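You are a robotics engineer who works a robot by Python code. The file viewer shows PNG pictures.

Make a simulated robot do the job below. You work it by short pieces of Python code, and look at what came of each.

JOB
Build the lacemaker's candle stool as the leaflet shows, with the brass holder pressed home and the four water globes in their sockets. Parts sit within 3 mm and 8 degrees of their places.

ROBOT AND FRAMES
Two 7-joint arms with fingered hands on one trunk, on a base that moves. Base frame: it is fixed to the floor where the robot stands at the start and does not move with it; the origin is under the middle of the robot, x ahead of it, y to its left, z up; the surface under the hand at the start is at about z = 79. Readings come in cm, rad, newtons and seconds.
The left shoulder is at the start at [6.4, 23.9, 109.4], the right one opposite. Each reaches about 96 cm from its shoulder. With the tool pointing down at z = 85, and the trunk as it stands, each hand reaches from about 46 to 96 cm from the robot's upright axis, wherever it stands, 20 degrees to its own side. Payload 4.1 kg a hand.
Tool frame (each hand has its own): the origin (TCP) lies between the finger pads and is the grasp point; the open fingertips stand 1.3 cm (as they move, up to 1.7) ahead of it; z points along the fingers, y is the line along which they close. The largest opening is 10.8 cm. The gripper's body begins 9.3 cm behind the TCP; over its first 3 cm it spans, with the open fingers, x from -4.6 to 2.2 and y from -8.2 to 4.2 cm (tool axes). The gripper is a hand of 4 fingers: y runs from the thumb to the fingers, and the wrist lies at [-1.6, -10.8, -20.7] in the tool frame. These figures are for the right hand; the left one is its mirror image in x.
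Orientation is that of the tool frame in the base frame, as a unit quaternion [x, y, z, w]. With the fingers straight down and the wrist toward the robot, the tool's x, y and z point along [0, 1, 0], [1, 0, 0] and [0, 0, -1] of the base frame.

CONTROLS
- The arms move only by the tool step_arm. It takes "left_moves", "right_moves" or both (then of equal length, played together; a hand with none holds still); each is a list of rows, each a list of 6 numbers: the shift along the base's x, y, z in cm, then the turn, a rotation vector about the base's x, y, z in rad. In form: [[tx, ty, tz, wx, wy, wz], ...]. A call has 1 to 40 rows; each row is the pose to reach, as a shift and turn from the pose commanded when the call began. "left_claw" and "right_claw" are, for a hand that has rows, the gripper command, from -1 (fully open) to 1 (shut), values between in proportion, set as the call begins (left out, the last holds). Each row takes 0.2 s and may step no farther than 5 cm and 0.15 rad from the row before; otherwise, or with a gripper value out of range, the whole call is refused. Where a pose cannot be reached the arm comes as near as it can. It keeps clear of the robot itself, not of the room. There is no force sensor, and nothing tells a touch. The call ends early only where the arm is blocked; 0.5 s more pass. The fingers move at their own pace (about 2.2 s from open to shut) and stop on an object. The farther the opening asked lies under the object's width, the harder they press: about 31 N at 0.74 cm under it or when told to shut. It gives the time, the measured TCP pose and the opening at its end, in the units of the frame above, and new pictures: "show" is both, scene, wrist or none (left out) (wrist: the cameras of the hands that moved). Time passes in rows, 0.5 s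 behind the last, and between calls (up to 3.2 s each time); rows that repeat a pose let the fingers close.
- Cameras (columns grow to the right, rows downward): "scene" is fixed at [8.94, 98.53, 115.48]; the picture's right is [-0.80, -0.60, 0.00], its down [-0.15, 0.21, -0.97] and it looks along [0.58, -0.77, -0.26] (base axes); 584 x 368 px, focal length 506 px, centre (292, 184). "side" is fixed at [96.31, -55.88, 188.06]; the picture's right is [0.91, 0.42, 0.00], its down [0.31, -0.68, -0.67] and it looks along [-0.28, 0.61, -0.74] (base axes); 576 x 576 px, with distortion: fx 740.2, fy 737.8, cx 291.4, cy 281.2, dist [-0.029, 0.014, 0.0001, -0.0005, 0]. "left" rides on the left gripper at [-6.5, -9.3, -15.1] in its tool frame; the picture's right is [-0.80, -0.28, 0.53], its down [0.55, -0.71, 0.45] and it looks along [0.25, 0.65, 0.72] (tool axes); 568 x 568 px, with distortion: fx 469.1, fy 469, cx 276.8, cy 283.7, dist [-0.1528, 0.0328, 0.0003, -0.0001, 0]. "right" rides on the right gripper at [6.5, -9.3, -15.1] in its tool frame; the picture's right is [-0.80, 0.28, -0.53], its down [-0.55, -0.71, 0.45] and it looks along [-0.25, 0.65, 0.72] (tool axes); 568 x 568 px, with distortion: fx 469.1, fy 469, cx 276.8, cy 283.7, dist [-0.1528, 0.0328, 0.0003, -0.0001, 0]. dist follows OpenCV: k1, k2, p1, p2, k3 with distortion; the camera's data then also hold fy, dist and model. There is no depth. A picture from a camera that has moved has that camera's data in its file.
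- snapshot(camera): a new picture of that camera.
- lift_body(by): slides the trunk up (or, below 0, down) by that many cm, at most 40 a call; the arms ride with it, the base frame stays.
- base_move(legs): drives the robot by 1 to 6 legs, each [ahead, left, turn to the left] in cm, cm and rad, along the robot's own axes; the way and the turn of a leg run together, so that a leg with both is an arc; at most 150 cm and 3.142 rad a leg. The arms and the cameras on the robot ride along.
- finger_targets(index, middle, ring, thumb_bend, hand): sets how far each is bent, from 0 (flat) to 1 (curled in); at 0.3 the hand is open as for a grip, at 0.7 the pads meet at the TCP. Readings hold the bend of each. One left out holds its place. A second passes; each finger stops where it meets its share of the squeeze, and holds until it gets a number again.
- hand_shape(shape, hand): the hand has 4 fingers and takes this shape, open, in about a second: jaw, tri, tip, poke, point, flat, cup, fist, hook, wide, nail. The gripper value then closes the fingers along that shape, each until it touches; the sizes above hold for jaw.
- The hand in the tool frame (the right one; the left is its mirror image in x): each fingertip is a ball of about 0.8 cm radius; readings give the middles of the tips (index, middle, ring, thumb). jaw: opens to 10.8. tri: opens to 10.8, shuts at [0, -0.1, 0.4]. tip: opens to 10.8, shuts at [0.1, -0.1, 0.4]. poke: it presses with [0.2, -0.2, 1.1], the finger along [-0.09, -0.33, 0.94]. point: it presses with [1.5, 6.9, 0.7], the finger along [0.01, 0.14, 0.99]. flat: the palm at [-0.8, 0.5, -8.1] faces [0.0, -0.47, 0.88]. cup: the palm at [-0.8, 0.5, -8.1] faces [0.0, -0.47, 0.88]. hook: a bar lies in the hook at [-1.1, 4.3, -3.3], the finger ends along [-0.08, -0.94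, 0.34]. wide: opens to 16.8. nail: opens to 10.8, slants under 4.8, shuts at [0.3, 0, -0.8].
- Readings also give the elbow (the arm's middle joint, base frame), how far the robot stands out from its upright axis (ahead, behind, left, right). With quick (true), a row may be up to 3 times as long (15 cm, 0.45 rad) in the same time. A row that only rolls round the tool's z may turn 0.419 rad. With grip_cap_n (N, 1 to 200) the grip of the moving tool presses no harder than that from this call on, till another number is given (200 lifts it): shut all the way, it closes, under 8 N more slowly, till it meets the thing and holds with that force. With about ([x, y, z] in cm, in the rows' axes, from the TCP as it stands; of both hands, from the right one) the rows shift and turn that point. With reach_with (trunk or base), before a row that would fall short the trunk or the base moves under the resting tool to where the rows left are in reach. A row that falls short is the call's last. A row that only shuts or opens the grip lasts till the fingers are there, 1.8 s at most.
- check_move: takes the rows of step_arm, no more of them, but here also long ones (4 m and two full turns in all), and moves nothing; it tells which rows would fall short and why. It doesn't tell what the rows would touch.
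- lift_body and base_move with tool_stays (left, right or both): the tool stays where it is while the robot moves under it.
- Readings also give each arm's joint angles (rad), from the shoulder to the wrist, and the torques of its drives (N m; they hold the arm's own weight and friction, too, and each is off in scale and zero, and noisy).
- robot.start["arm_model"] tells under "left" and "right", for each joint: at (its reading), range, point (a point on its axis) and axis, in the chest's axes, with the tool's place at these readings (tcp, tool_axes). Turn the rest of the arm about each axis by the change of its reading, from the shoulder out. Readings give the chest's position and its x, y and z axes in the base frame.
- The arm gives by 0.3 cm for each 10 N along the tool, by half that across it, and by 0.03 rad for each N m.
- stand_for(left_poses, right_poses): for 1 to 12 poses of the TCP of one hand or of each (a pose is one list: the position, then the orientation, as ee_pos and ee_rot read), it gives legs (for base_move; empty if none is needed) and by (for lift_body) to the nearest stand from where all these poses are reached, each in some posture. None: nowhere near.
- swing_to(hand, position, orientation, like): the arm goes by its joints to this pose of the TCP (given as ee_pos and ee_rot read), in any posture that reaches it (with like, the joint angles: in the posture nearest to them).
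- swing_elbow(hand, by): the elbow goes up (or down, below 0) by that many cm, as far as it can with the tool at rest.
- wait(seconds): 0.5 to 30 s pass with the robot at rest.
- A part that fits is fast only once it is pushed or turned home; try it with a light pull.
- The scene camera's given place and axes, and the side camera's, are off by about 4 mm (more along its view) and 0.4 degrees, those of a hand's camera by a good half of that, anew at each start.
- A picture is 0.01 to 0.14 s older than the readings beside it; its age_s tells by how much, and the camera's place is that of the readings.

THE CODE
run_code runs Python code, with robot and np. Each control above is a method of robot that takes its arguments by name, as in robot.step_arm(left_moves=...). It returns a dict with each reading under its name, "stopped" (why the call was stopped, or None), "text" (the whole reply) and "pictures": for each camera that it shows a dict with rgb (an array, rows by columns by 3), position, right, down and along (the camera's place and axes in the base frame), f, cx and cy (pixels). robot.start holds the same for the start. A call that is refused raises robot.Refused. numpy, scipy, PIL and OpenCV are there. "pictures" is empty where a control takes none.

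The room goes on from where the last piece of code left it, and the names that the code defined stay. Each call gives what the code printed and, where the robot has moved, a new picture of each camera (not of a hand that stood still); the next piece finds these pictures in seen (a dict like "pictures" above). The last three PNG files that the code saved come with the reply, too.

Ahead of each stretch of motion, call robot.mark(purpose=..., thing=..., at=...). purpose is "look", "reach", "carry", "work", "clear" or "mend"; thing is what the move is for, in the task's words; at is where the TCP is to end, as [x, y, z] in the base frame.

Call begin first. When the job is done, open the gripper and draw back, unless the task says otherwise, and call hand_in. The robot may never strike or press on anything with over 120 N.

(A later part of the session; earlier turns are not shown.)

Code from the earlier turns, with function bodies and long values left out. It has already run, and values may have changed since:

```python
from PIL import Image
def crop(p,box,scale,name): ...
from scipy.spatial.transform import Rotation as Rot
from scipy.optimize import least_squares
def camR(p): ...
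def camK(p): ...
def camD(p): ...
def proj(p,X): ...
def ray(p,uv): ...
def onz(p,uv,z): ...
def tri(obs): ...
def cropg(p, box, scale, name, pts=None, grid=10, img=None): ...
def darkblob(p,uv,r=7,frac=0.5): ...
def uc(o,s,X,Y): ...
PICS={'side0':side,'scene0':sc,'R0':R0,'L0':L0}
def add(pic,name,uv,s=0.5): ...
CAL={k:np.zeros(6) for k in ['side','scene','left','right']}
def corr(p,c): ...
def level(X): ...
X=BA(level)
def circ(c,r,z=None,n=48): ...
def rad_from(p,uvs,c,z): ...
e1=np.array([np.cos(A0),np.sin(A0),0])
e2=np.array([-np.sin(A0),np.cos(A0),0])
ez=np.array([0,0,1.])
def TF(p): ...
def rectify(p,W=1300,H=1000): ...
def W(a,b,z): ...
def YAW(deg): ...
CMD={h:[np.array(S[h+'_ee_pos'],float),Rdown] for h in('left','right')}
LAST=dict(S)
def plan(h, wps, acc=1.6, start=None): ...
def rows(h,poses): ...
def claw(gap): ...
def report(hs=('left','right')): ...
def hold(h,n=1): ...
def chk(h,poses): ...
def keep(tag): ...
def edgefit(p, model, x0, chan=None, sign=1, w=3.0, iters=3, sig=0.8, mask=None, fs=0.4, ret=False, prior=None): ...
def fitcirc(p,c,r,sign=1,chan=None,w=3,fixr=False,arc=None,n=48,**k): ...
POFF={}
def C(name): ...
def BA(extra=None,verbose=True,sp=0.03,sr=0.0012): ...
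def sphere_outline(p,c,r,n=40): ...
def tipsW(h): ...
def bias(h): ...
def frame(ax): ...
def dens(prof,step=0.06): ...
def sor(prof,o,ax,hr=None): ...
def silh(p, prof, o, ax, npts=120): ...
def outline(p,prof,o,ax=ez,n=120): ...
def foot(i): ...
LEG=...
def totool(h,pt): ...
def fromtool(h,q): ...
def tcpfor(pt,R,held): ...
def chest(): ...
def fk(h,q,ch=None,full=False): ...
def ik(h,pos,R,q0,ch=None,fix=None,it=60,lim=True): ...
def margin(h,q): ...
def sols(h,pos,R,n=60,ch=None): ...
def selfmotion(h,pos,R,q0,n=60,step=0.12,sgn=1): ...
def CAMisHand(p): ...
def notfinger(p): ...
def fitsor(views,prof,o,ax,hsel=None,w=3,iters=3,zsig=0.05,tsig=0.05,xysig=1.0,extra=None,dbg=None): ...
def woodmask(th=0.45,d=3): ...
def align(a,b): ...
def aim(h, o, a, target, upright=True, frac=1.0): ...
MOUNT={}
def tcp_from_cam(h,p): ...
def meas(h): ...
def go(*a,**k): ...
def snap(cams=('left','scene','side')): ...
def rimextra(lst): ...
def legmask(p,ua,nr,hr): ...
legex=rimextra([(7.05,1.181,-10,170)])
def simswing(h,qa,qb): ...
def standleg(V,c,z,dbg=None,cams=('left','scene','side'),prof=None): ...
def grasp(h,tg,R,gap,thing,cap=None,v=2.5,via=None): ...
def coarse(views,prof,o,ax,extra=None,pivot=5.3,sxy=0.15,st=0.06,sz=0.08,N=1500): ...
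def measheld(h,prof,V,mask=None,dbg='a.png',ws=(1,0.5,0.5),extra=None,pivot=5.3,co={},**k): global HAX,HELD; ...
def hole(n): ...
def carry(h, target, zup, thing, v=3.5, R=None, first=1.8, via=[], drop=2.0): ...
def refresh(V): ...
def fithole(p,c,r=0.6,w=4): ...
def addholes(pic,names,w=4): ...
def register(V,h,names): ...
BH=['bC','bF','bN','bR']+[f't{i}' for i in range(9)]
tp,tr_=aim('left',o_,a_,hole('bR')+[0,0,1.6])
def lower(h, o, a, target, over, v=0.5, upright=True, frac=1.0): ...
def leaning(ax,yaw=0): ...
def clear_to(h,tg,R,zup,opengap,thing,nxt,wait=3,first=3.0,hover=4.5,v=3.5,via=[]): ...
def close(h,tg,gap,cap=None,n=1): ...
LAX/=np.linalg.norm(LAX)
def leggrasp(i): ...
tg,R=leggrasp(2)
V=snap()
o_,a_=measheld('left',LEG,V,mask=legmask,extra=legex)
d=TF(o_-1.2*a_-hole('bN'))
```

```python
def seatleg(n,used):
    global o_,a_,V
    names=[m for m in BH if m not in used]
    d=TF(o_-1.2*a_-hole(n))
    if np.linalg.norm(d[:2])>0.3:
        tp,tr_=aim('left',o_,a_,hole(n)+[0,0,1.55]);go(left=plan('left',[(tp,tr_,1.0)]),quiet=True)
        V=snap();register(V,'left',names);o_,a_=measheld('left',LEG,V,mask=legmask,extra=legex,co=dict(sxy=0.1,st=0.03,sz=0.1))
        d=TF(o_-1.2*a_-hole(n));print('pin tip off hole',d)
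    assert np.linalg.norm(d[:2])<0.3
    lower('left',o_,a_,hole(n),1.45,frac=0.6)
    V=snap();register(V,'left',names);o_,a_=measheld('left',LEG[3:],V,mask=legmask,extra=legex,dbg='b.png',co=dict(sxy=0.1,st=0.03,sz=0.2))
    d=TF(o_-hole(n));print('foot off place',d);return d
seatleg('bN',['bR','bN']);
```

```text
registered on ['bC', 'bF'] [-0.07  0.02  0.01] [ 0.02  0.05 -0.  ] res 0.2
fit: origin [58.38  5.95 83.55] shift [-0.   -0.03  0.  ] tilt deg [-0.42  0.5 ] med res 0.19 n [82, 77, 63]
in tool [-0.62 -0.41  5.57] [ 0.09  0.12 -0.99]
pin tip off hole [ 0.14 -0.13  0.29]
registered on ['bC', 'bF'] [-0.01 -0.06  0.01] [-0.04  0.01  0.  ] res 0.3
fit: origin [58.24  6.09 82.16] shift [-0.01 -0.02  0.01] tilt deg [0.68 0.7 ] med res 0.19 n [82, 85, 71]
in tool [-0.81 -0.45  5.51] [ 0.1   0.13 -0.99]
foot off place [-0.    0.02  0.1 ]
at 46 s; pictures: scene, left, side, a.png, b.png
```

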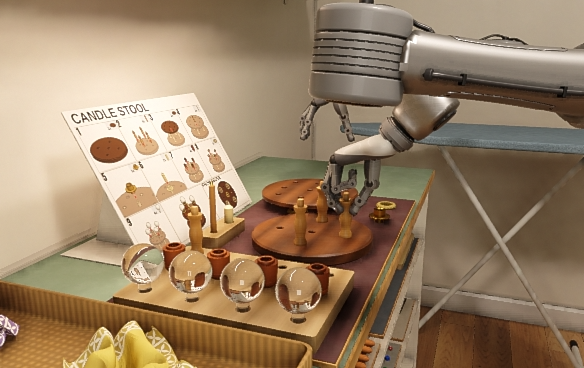

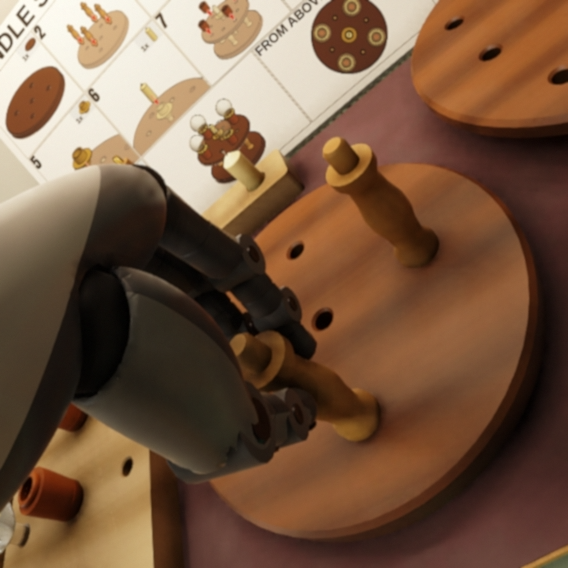

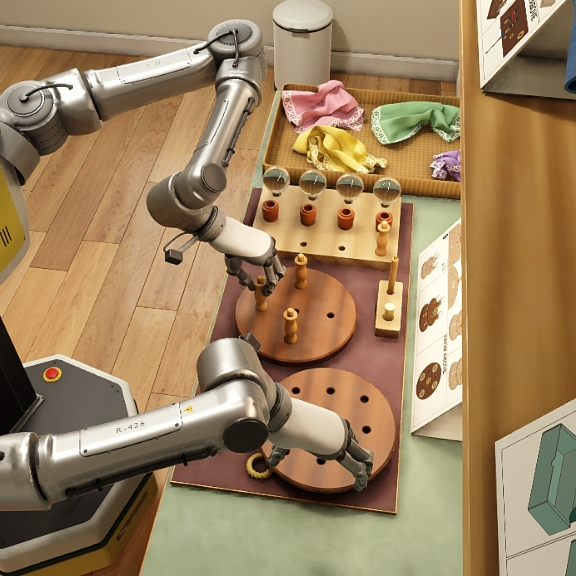

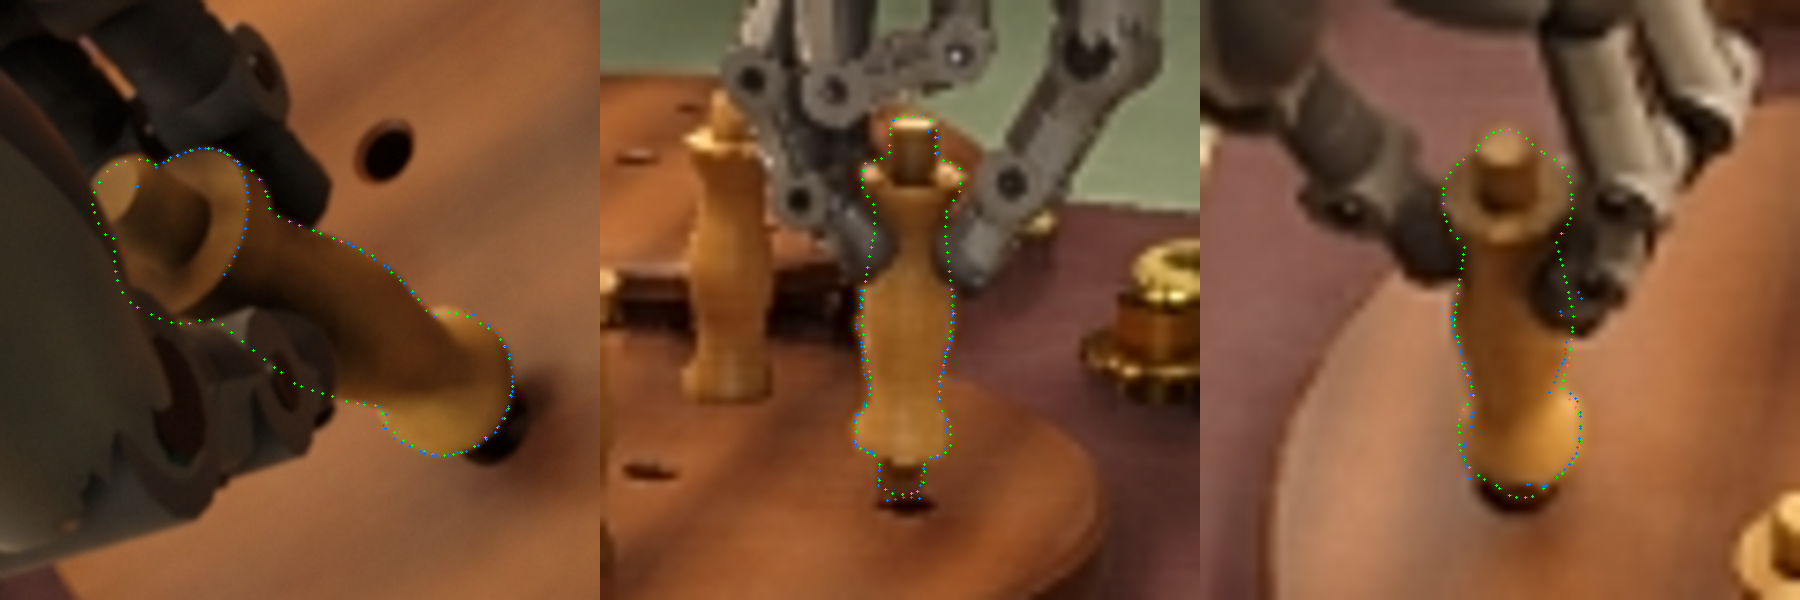

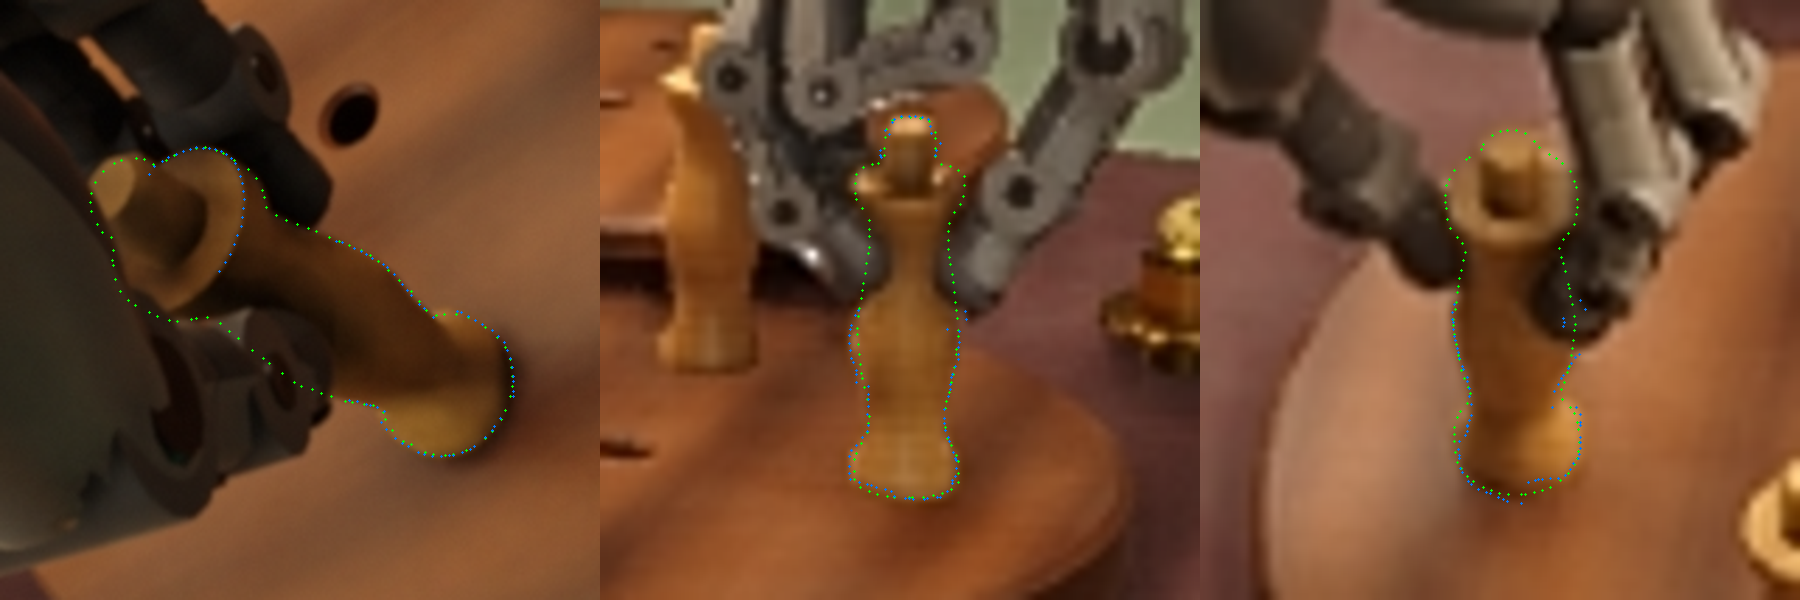

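```python
LAX=np.array([0.075,0.10,-1]);LAX/=np.linalg.norm(LAX)
tg,R=leggrasp(3)
clear_to('left',tg,R,93.5,4.6,'third leg','fourth leg')
close('left',tg,0.7)
HELD=np.array([-0.62,-0.40,5.55]);HAX=np.array([0.08,0.115,-0.99]);HAX/=np.linalg.norm(HAX)
assert 0.9<LAST['left_finger_gap']<1.4
carry('left',hole('bF')+[0,0,1.9],92.5,'fourth leg')
V=snap();register(V,'left',[n for n in BH if n not in('bR','bN','bF')]);o_,a_=measheld('left',LEG,V,mask=legmask,extra=legex)
d=TF(o_-1.2*a_-hole('bF'));print('pin tip off hole',d)
```

```text
at grasp, off by [-0.11 -0.04 -0.02]
t 53.2 rows 1
left table [79.39 23.45 87.75] err [-0.01 -0.05 -0.05] rot err deg [-0.2  -0.13 -0.09] gap 1.01
   tips [[-1.12, 1.37, 0.52], [0.99, 1.36, 0.42], [2.75, -0.72, -6.48], [0.11, -1.21, 0.34]] torq [20.95, 11.35, 10.16, -1.2, 0.33, -0.41, -0.04]
fit: origin [71.36  6.15 84.1 ] shift [ 0.   -0.04  0.04] tilt deg [-0.77 -0.83] med res 0.19 n [83, 87, 64]
in tool [-0.42 -0.34  5.52] [ 0.07  0.1  -0.99]
pin tip off hole [-0.05  0.12  0.84]
at 56 s; pictures: scene, left, side, a.png
```

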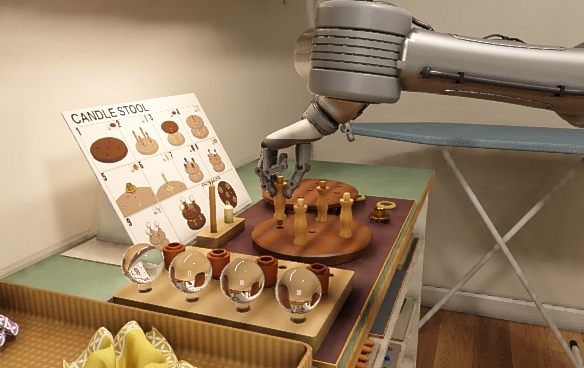

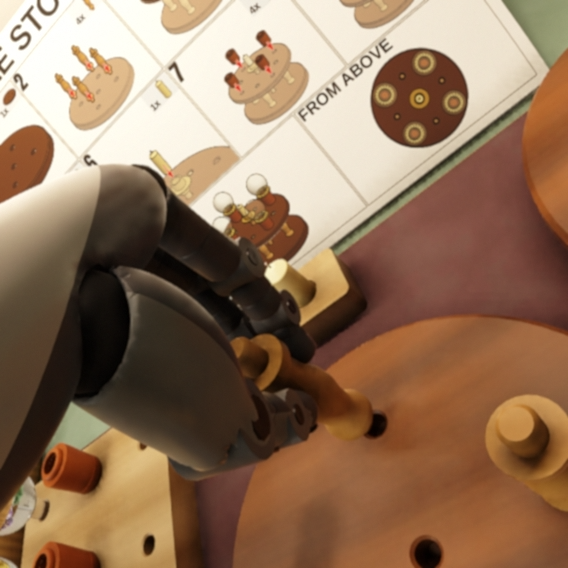

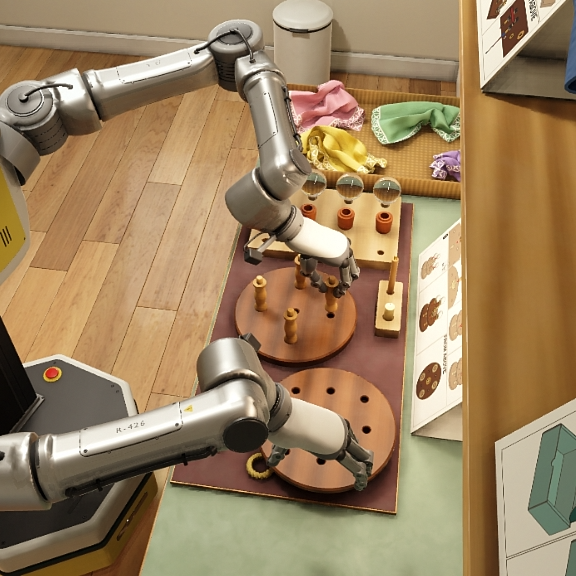

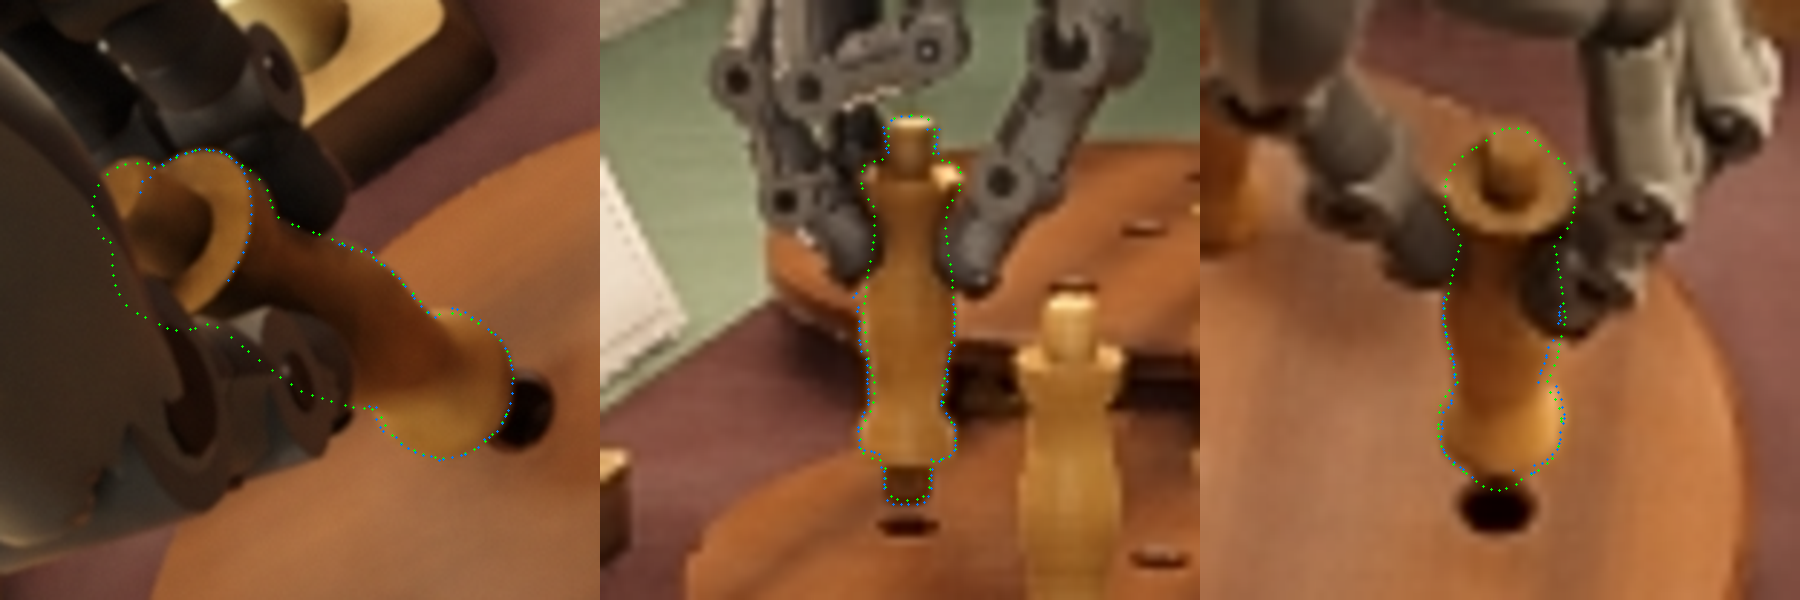

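```python
seatleg('bF',['bR','bN','bF']);
Ns=C('scene0');t=X['t4']
pts=np.vstack([circ(t,11.2,83.3,n=120),circ(t,11.3,82.9,n=120),circ(t,11.3,82.1,n=120),circ(t,11.1,81.7,n=120)])
g=(255*(PICS['scene0']['rgb']/255.)**0.6).astype(np.uint8)
a=cropg(Ns,(255,172,365,218),13,None,proj(Ns,pts),img=g)
p=C('L16');g=(255*(p['rgb']/255.)**0.6).astype(np.uint8)
b=cropg(p,(365,200,568,335),7,None,proj(p,pts),img=g)
Image.fromarray(np.vstack([a[:,:1400],b[:,:1400]])).save('c.png')
```

```text
fit: origin [71.47  6.01 82.  ] shift [0.   0.   0.02] tilt deg [-0.54  0.24] med res 0.15 n [77, 71, 68]
in tool [-0.47 -0.28  5.54] [ 0.08  0.09 -0.99]
foot off place [ 0.04 -0.04 -0.06]
at 57 s; pictures: scene, left, side, b.png, c.png
```

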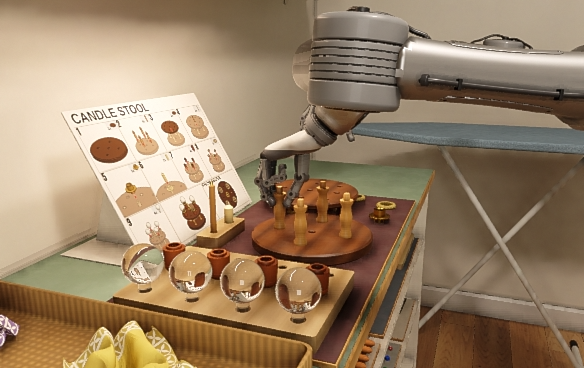

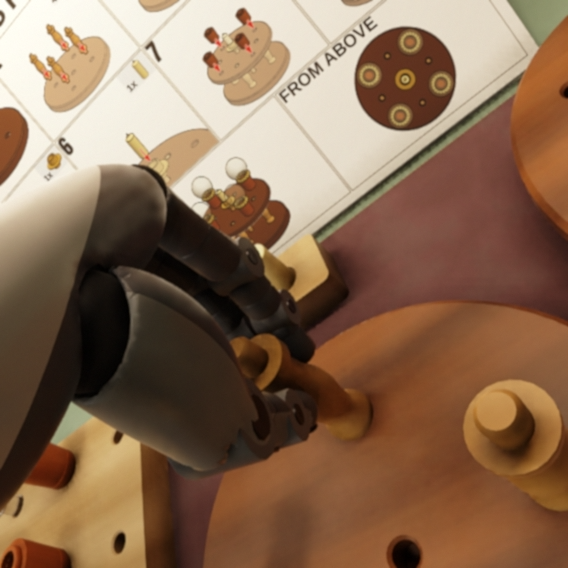

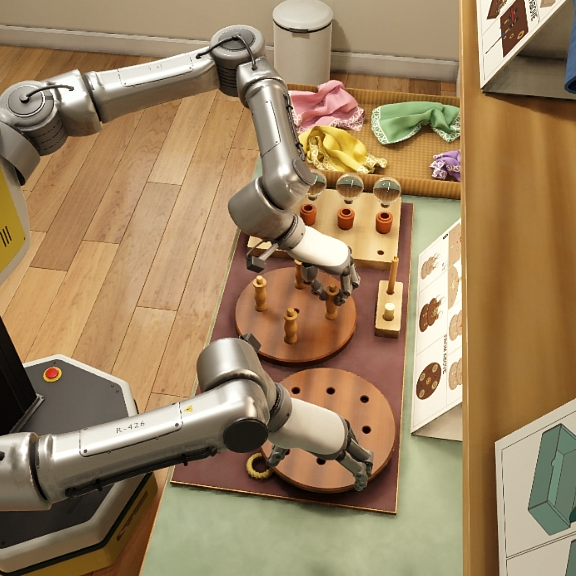

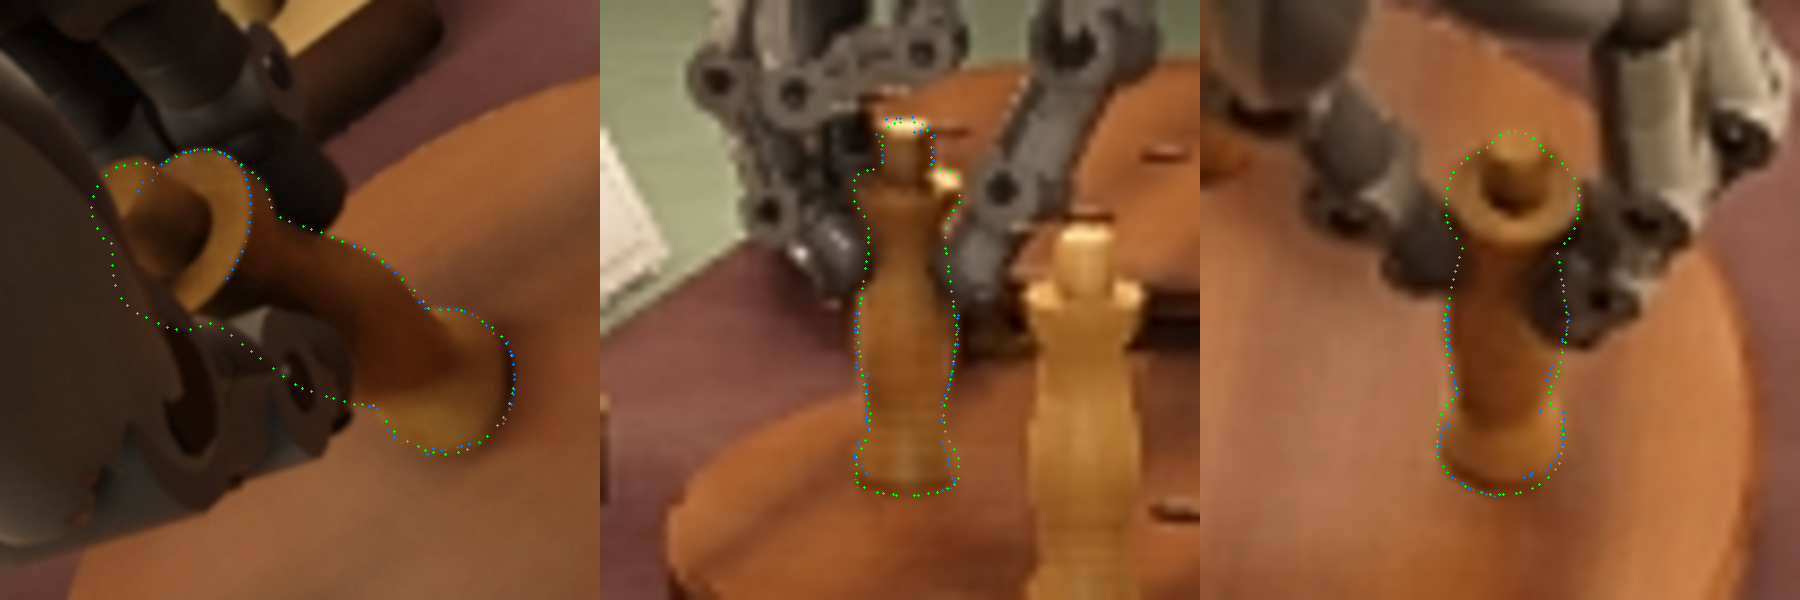

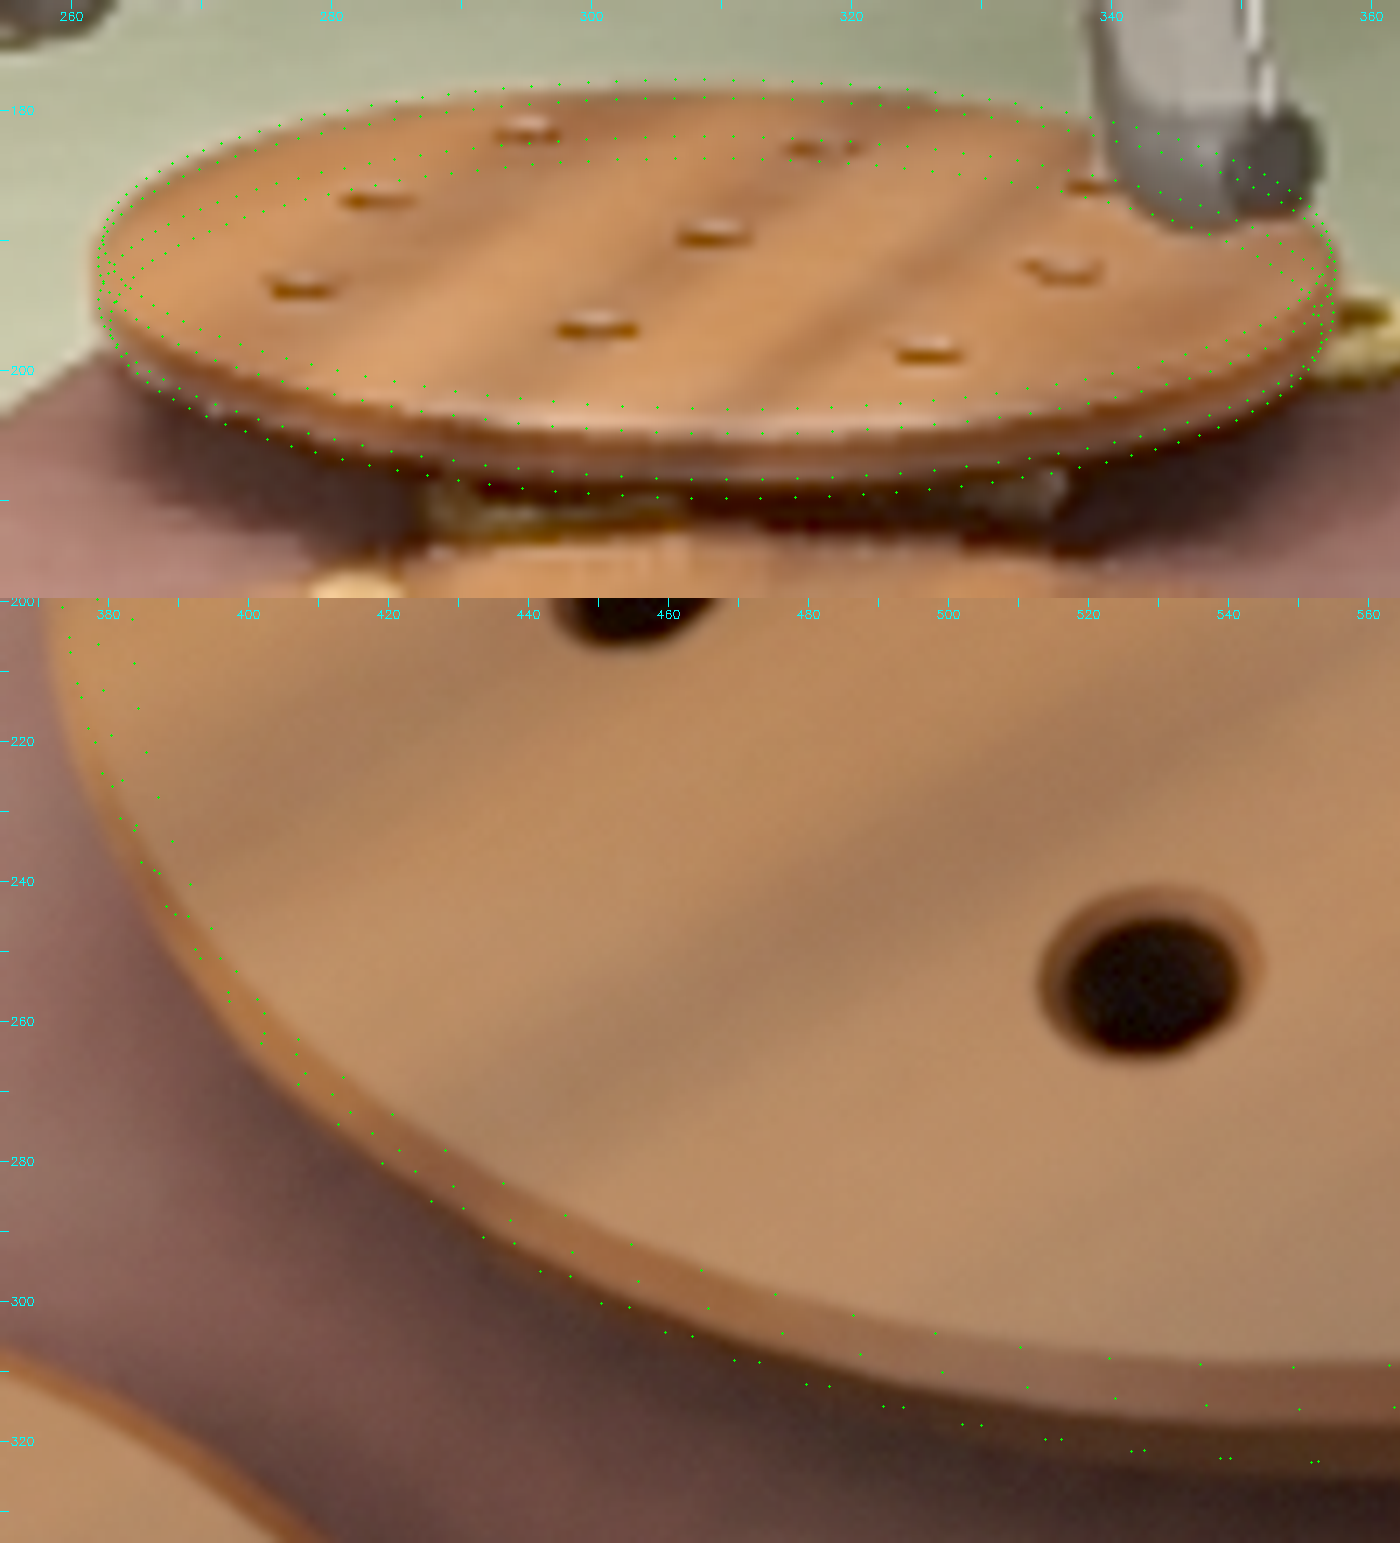

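```python
p=C('L16');t=X['t4']
print(fitcirc(p,[t[0],t[1],82.8],11.45,sign=0,w=3,arc=(40,100),n=40,prior=lambda x:(x[:2]-t[:2])/0.01))
p=C('R1');print(fitcirc(p,[t[0],t[1],82.8],11.45,sign=0,w=3,arc=(-35,10),n=40,prior=lambda x:(x[:2]-t[:2])/0.01))
GAPT=6.4
BALL={'left':np.array([[-0.96,3.96,0.42],[0.44,-3.98,0.27]]),'right':np.array([[0.94,3.96,0.42],[-0.44,-3.98,0.27]])}
def dirT(deg): return np.cos(np.radians(deg))*e1+np.sin(np.radians(deg))*e2
def rimpose(h,c,theta,zc,extra,roll=8,Rrim=11.42+0.8):
    idx,th=BALL[h];u=dirT(theta);tdir=dirT(theta-90) if h=='left' else dirT(theta+90)
    d=idx-th;L=np.linalg.norm(d);d=d/L
    zt=np.array([0,0,1.]);zt=zt-d*(zt@d);zt/=np.linalg.norm(zt)
    zw=-ez*np.cos(np.radians(roll))-u*np.sin(np.radians(roll))
    R=Rot.from_matrix(np.c_[tdir,zw,np.cross(tdir,zw)]@np.c_[d,zt,np.cross(d,zt)].T)
    mid=np.array([c[0],c[1],zc])+u*(np.sqrt(Rrim**2-L*L/4)+extra)
    return mid-R.apply((idx+th)/2),R
TH={'left':75,'right':-105}
for h in TH:
    p,R=rimpose(h,t,TH[h],82.5,0.6);print(h,TF(p),TF(p+R.apply(BALL[h])).round(2).tolist(),'cam',TF(p+R.apply(MOUNT[h][0])))
sh=np.r_[(X['bC']-t)[:2],0]
def both(ex,zc,shift=np.zeros(3)): return {h:rimpose(h,t+shift,TH[h],zc,ex) for h in TH}
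seq=[both(0.6,94),both(0.6,82.5),both(-0.5,82.5),both(-0.5,92.4),both(-0.5,92.4,sh),both(-0.5,89.6,sh)]
r=robot.check_move(left_moves=rows('left',[s['left'] for s in seq]),right_moves=rows('right',[s['right'] for s in seq]));print(r['text'])
for h in TH:
    q=np.array(LAST[h+'_joint angles'])
    for s in seq: q,e,el=ik(h,*s[h],q,fix=2,lim=False);print(h,q,round(margin(h,q),2))
```

```text
(array([75.36,  3.57, 82.8 ]), np.float64(11.536537191864813), np.float64(0.5413322646728543))
(array([75.36,  3.57, 82.8 ]), np.float64(11.674200332007176), np.float64(0.10792892435530799))
left [76.47 -5.89 82.81] [[80.32, -7.23, 82.5], [72.53, -5.15, 82.5]] cam [66.88 -9.39 98.69]
right [ 70.03 -29.91  82.81] [[74.04, -30.68, 82.5], [66.25, -28.59, 82.5]] cam [ 63.46 -22.09  98.69]
every row is in reach
left fingertips at the last pose, as now bent (base frame): [[61.6, 34.7, 89.6], [61.2, 36.6, 89.4], [59.0, 39.0, 96.5], [58.9, 35.2, 89.6]]
right fingertips at the last pose, as now bent (base frame): [[66.7, 12.8, 89.7], [66.5, 11.0, 89.4], [66.3, 9.1, 89.6], [54.4, 13.0, 89.7]]
left [ 1.52  0.95 -1.29  1.41 -1.92  1.15 -2.03] 0.85
left [ 1.35  0.89 -1.29  1.4  -2.09  1.05 -1.95] 0.77
left [ 1.35  0.87 -1.29  1.4  -2.1   1.06 -1.93] 0.76
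left [ 1.51  0.93 -1.29  1.41 -1.95  1.15 -2.  ] 0.86
left [ 1.33  1.58 -1.29  1.88 -1.81  0.95 -2.15] 0.64
left [ 1.28  1.56 -1.29  1.88 -1.86  0.91 -2.11] 0.63
right [ 1.5   0.78 -1.17  1.33 -2.01  1.24 -2.04] 0.76
right [ 1.32  0.72 -1.17  1.33 -2.18  1.14 -1.98] 0.68
right [ 1.33  0.7  -1.17  1.32 -2.19  1.15 -1.97] 0.67
right [ 1.48  0.75 -1.17  1.33 -2.04  1.24 -2.01] 0.77
right [ 1.6   0.39 -1.17  1.53 -2.17  1.56 -1.52] 0.44
right [ 1.55  0.37 -1.17  1.53 -2.22  1.56 -1.52] 0.45
at 57 s; pictures: scene, side
```

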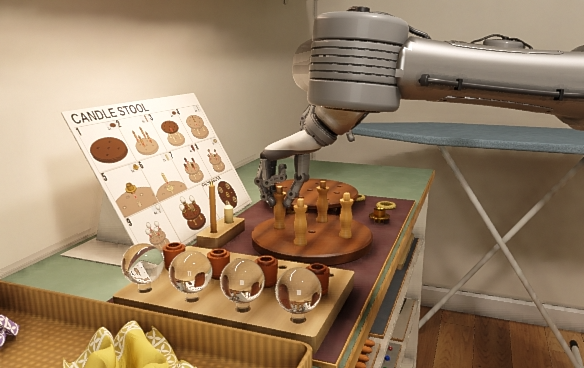

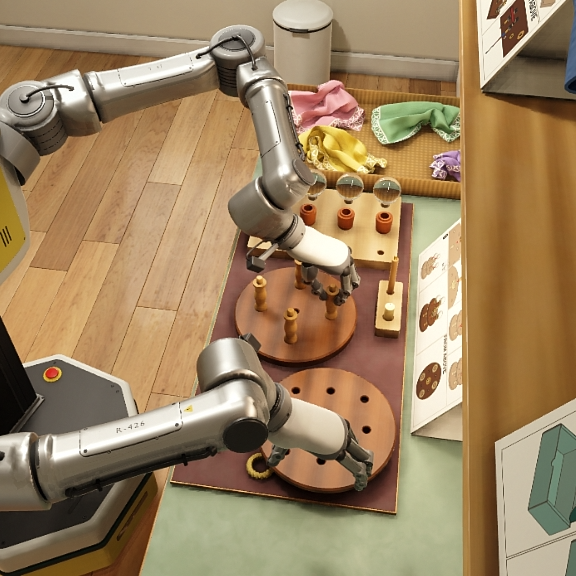

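```python
p0,r0=CMD['left']
robot.mark(purpose='clear',thing='fourth leg',at=[float(x) for x in p0+[0,0,4.5]])
go(left=hold('left',3)+plan('left',[(p0+[0,0,4.5],r0,2.0)]),lgap=GAPT,quiet=True)
def both(ex,zc,shift=np.zeros(3)): return {h:rimpose(h,t+shift,TH[h],zc,ex,Rrim=11.5+0.8) for h in TH}
A=both(0.65,93.0);B=both(0.65,84.8)
robot.mark(purpose='reach',thing='top of the stool',at=[float(x) for x in both(0,82.5)['left'][0]])
go(left=plan('left',[(A['left'][0],A['left'][1],3,3),(B['left'][0],None,2.2)]),right=plan('right',[(both(0.65,91)['right'][0],B['right'][1],1.3,2),(B['right'][0],None,1.3)]),rgap=GAPT)
V=snap(('left','right','scene','side'))
```

```text
t 64.6 rows 17
left table [76.39 -5.81 85.09] err [-0.11 -0.05 -0.02] rot err deg [0.14 0.12 0.02] gap 6.14
   tips [[-0.89, 3.87, 0.53], [0.93, 3.91, 0.44], [2.63, -0.74, -5.92], [0.43, -3.93, 0.31]] torq [26.8, 9.84, 9.78, 0.07, 0.41, -0.46, -0.07]
right table [ 69.59 -29.85  85.28] err [-0.41  0.19  0.17] rot err deg [-0.18  0.08  0.27] gap 6.3
   tips [[0.83, 3.96, 0.39], [-0.94, 3.97, 0.31], [-2.75, 3.94, -0.04], [-0.41, -4.02, 0.3]] torq [27.47, 10.31, 10.58, -0.15, -0.16, -0.36, -0.04]
at 65 s; pictures: scene, right, left, side
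```

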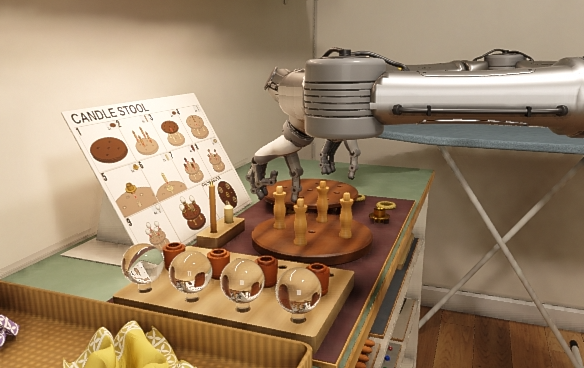

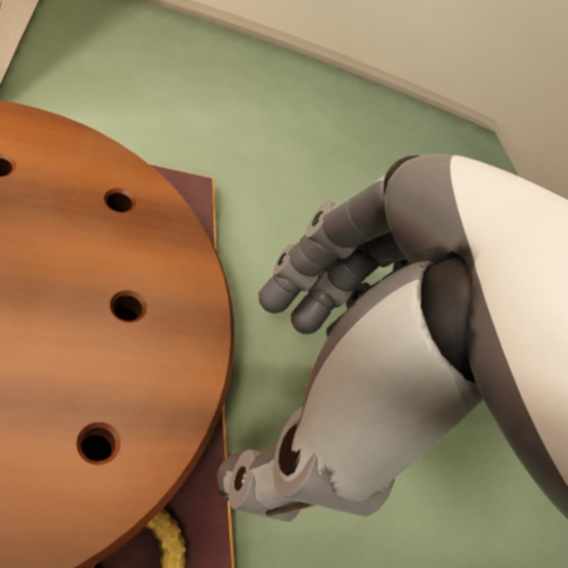

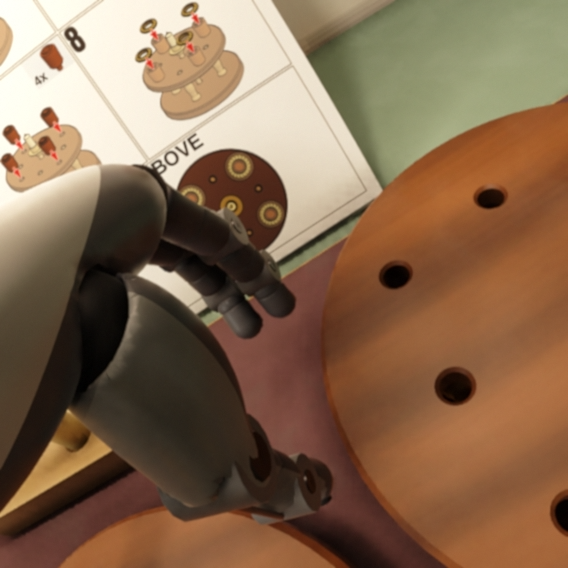

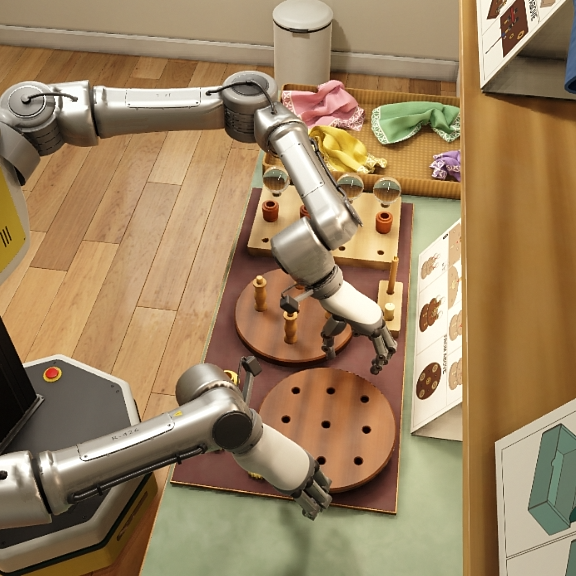

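```python
tag=V['tag']
addholes('L'+tag,['t1','t2','t5']);addholes('R'+tag,['t7','t8'])
X.update(BA(level,sp=0.07,sr=0.0015));t=X['t4'];refresh(V)
for n in ['bC','t4']: print(n,TF(X[n]))
def truepose(V,h):
    k={'left':'L','right':'R'}[h]+V['tag']
    return tcp_from_cam(h,corr(PICS[k],POFF.get(k,np.zeros(6))))
for h in TH:
    p,R=truepose(V,h);tips=p+R.apply(np.array(LAST[h+'_fingertips'])[[0,3]])
    print(h,'true-cmd',TF(p-CMD[h][0]),'read-cmd',TF(meas(h)[0]-CMD[h][0]),'ball radial',np.linalg.norm((tips-t)[:,:2],axis=1),'z',tips[:,2])
print(fitcirc(V['left'],[t[0],t[1],82.8],11.45,sign=0,w=5,arc=(85,130),n=40,prior=lambda x:(x[:2]-t[:2])/0.01))
print(fitcirc(V['right'],[t[0],t[1],82.8],11.45,sign=0,w=5,arc=(-115,-80),n=40,prior=lambda x:(x[:2]-t[:2])/0.01))
pts=np.vstack([circ(t,11.2,83.25,n=200),circ(t,11.5,82.8,n=200)])
ims=[]
for h,box in(('left',(200,240,460,568)),('right',(80,240,340,568))):
    p,R=truepose(V,h);tips=p+R.apply(np.array(LAST[h+'_fingertips']))
    ims.append(cropg(V[h],box,3,None,proj(V[h],np.vstack([pts]+[sphere_outline(V[h],c,0.8) for c in tips[[0,1,3]]]))))
Image.fromarray(np.hstack(ims)).save('a.png')
```

```text
L27 t1 [ 0.06 -0.07  0.  ] 0.69 0.2 
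L27 t2 [-0.05 -0.1   0.  ] 0.614 0.16 
L27 t5 [-0.06 -0.09  0.  ] 0.589 0.19 
R27 t7 [ 0.03 -0.14  0.  ] 0.602 0.09 
R27 t8 [ 0.02 -0.15  0.  ] 0.586 0.17 
rms 0.39201052281375337
side [ 0.01  0.03 -0.58] [-0.03 -0.14  0.08]
scene [-0.28  0.02 -0.44] [ 0.07  0.15 -0.01]
left [ 0.06 -0.03 -0.01] [ 0.   -0.03  0.25]
right [0.02 0.14 0.05] [ 0.12 -0.08 -0.1 ]
L0 [ 0.04  0.02 -0.01] [-0.   -0.06 -0.05]
R0 [0.04 0.02 0.02] [ 0.04 -0.06 -0.04]
L1 [-0.02 -0.03 -0.01] [-0.02  0.03  0.05]
L2 [ 0.01 -0.01 -0.02] [-0.02 -0.01 -0.01]
L3 [0.05 0.02 0.04] [ 0.04 -0.04 -0.02]
R1 [0.   0.   0.01] [0.   0.   0.01]
L11 [-0.08 -0.08  0.05] [-0.05  0.05  0.01]
L16 [0.04 0.05 0.01] [ 0.03 -0.05 -0.  ]
L27 [-0.03  0.01 -0.06] [0.03 0.08 0.1 ]
R27 [-0.04  0.   -0.03] [-0.    0.03  0.01]
bC [64.77  6.01 81.96]
t4 [ 73.24 -18.    83.17]
left true-cmd [-0.11 -0.05  0.13] read-cmd [-0.07 -0.09  0.08] ball radial [12.93 12.95] z [84.79 84.92]
right true-cmd [-0.18  0.02  0.17] read-cmd [-0.17 -0.04  0.17] ball radial [12.9  12.87] z [84.98 84.94]
(array([75.34,  3.47, 82.8 ]), np.float64(11.518516942814067), np.float64(0.1495717859040744))
(array([75.34,  3.47, 82.8 ]), np.float64(11.283160654470981), np.float64(0.8188507539591303))
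at 65 s; pictures: a.png
```

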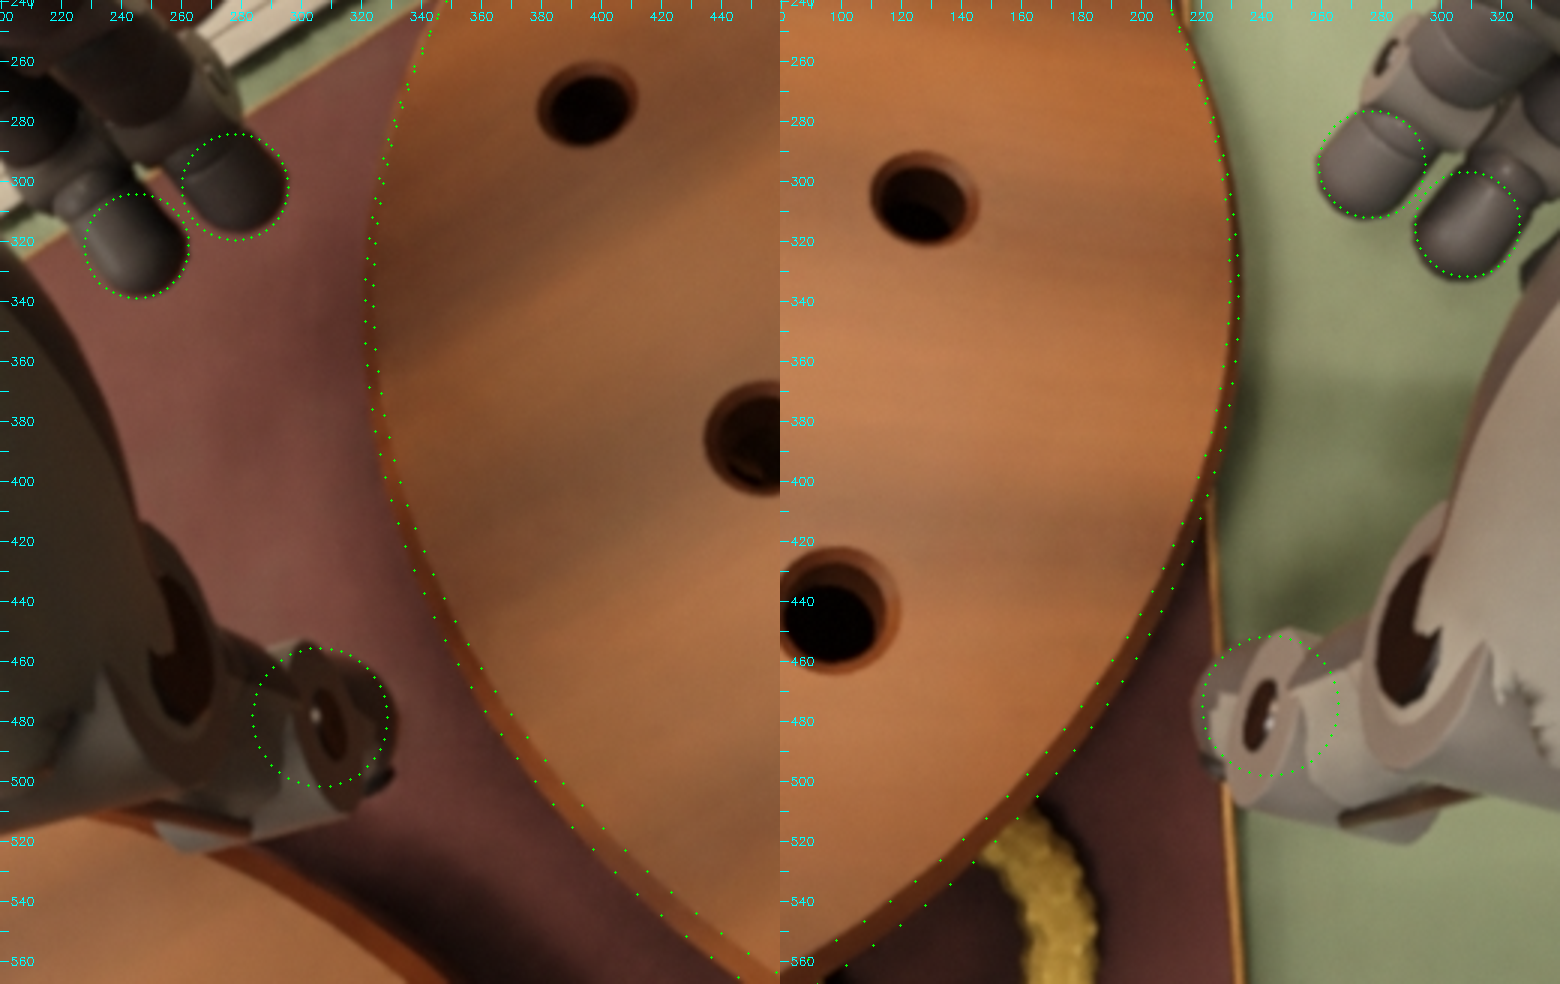

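```python
def force(h,tau0,tau1):
    q=np.array(LAST[h+'_joint angles']);p,Rt,pts,axs=fk(h,q,None,True)
    J=np.cross(axs,(p-pts)/100.)
    return TF(np.linalg.lstsq(J,np.array(tau1)-np.array(tau0),rcond=None)[0])
U={h:dirT(TH[h]) for h in TH}
Pd={h:CMD[h][0]+[0,0,-2.5] for h in TH}
go(**{h:plan(h,[(Pd[h],None,1.0)]) for h in TH},quiet=True)
tau0={h:list(LAST[h+'_joint torques']) for h in TH};pre={h:meas(h)[0] for h in TH}
go(**{h:plan(h,[(Pd[h]-U[h]*1.2,None,0.3)]) for h in TH})
for h in TH: print(h,'force',force(h,tau0[h],LAST[h+'_joint torques']),'moved in',-(meas(h)[0]-pre[h])@U[h])
V=snap(('left','right','scene','side'))
```

```text
t 67.2 rows 5
left table [76.27 -6.72 82.52] err [ 0.08  0.19 -0.09] rot err deg [ 0.29  0.08 -0.14] gap 6.29
   tips [[-0.96, 3.94, 0.41], [0.93, 3.91, 0.44], [2.63, -0.74, -5.92], [0.34, -4.02, 0.3]] torq [28.48, 4.63, 11.59, 2.01, 1.45, -1.96, 0.32]
right table [ 70.03 -29.34  82.63] err [-0.28 -0.46  0.02] rot err deg [-0.29  0.03  0.27] gap 6.39
   tips [[0.83, 3.95, 0.38], [-0.94, 3.97, 0.31], [-2.75, 3.94, -0.04], [-0.41, -4.02, 0.3]] torq [28.61, 4.0, 11.06, 2.75, 0.88, -1.53, 0.47]
left force [ 1.04 -8.55 -1.23] moved in 0.9627291452509278
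right force [ 5.27  8.98 -1.8 ] moved in 0.8199904719117742
at 67 s; pictures: scene, right, left, side
```

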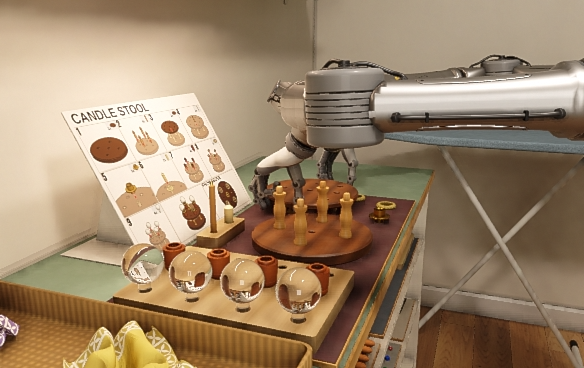

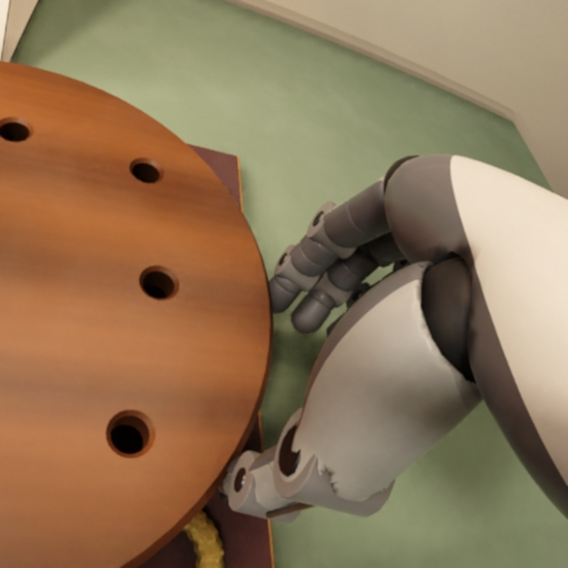

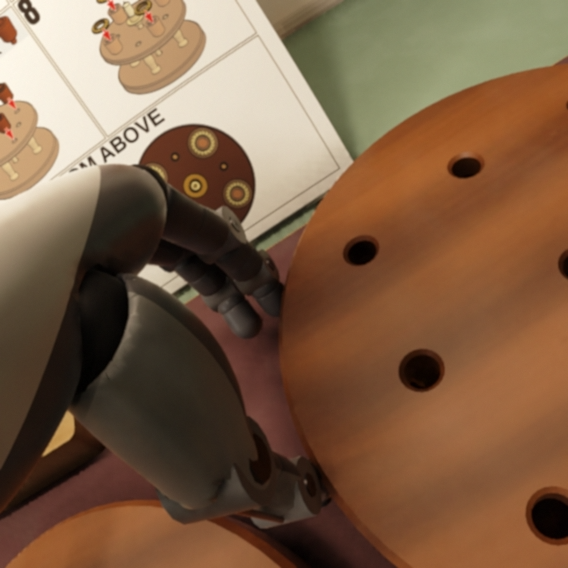

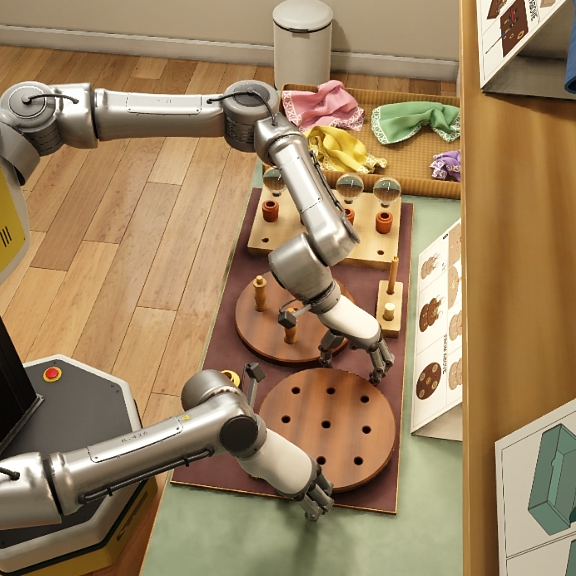

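```python
robot.mark(purpose='carry',thing='top of the stool',at=[float(x) for x in CMD['left'][0]+sh+[0,0,7.1]])
go(**{h:plan(h,[(CMD[h][0]-U[h]*0.33,None,0.3,0),(CMD[h][0]-U[h]*0.33+[0,0,2.0],None,0.5)]) for h in TH})
for h in TH: print(h,'force',force(h,tau0[h],LAST[h+'_joint torques']))
V=snap(('left','right','scene','side'))
```

```text
t 68.9 rows 6
left table [76.32 -6.81 84.35] err [ 0.21  0.42 -0.26] rot err deg [ 0.67 -0.08 -0.14] gap 5.64
   tips [[-0.76, 3.94, 0.42], [0.96, 3.58, 0.41], [2.69, -0.73, -6.65], [0.3, -3.38, 0.3]] torq [31.87, -0.38, 13.54, 4.77, 2.64, -3.24, 0.61]
right table [ 70.22 -29.05  84.5 ] err [-0.18 -0.49 -0.11] rot err deg [-0.53  0.32 -0.05] gap 6.52
   tips [[0.73, 4.38, 0.46], [-1.04, 3.81, 0.41], [-2.75, 3.94, -0.04], [-0.35, -3.76, 0.29]] torq [31.09, -2.0, 13.54, 6.22, 1.58, -2.67, 1.0]
left force [ -2.05 -15.76   1.32]
right force [ 5.99 17.87 -0.06]
at 69 s; pictures: scene, right, left, side
```

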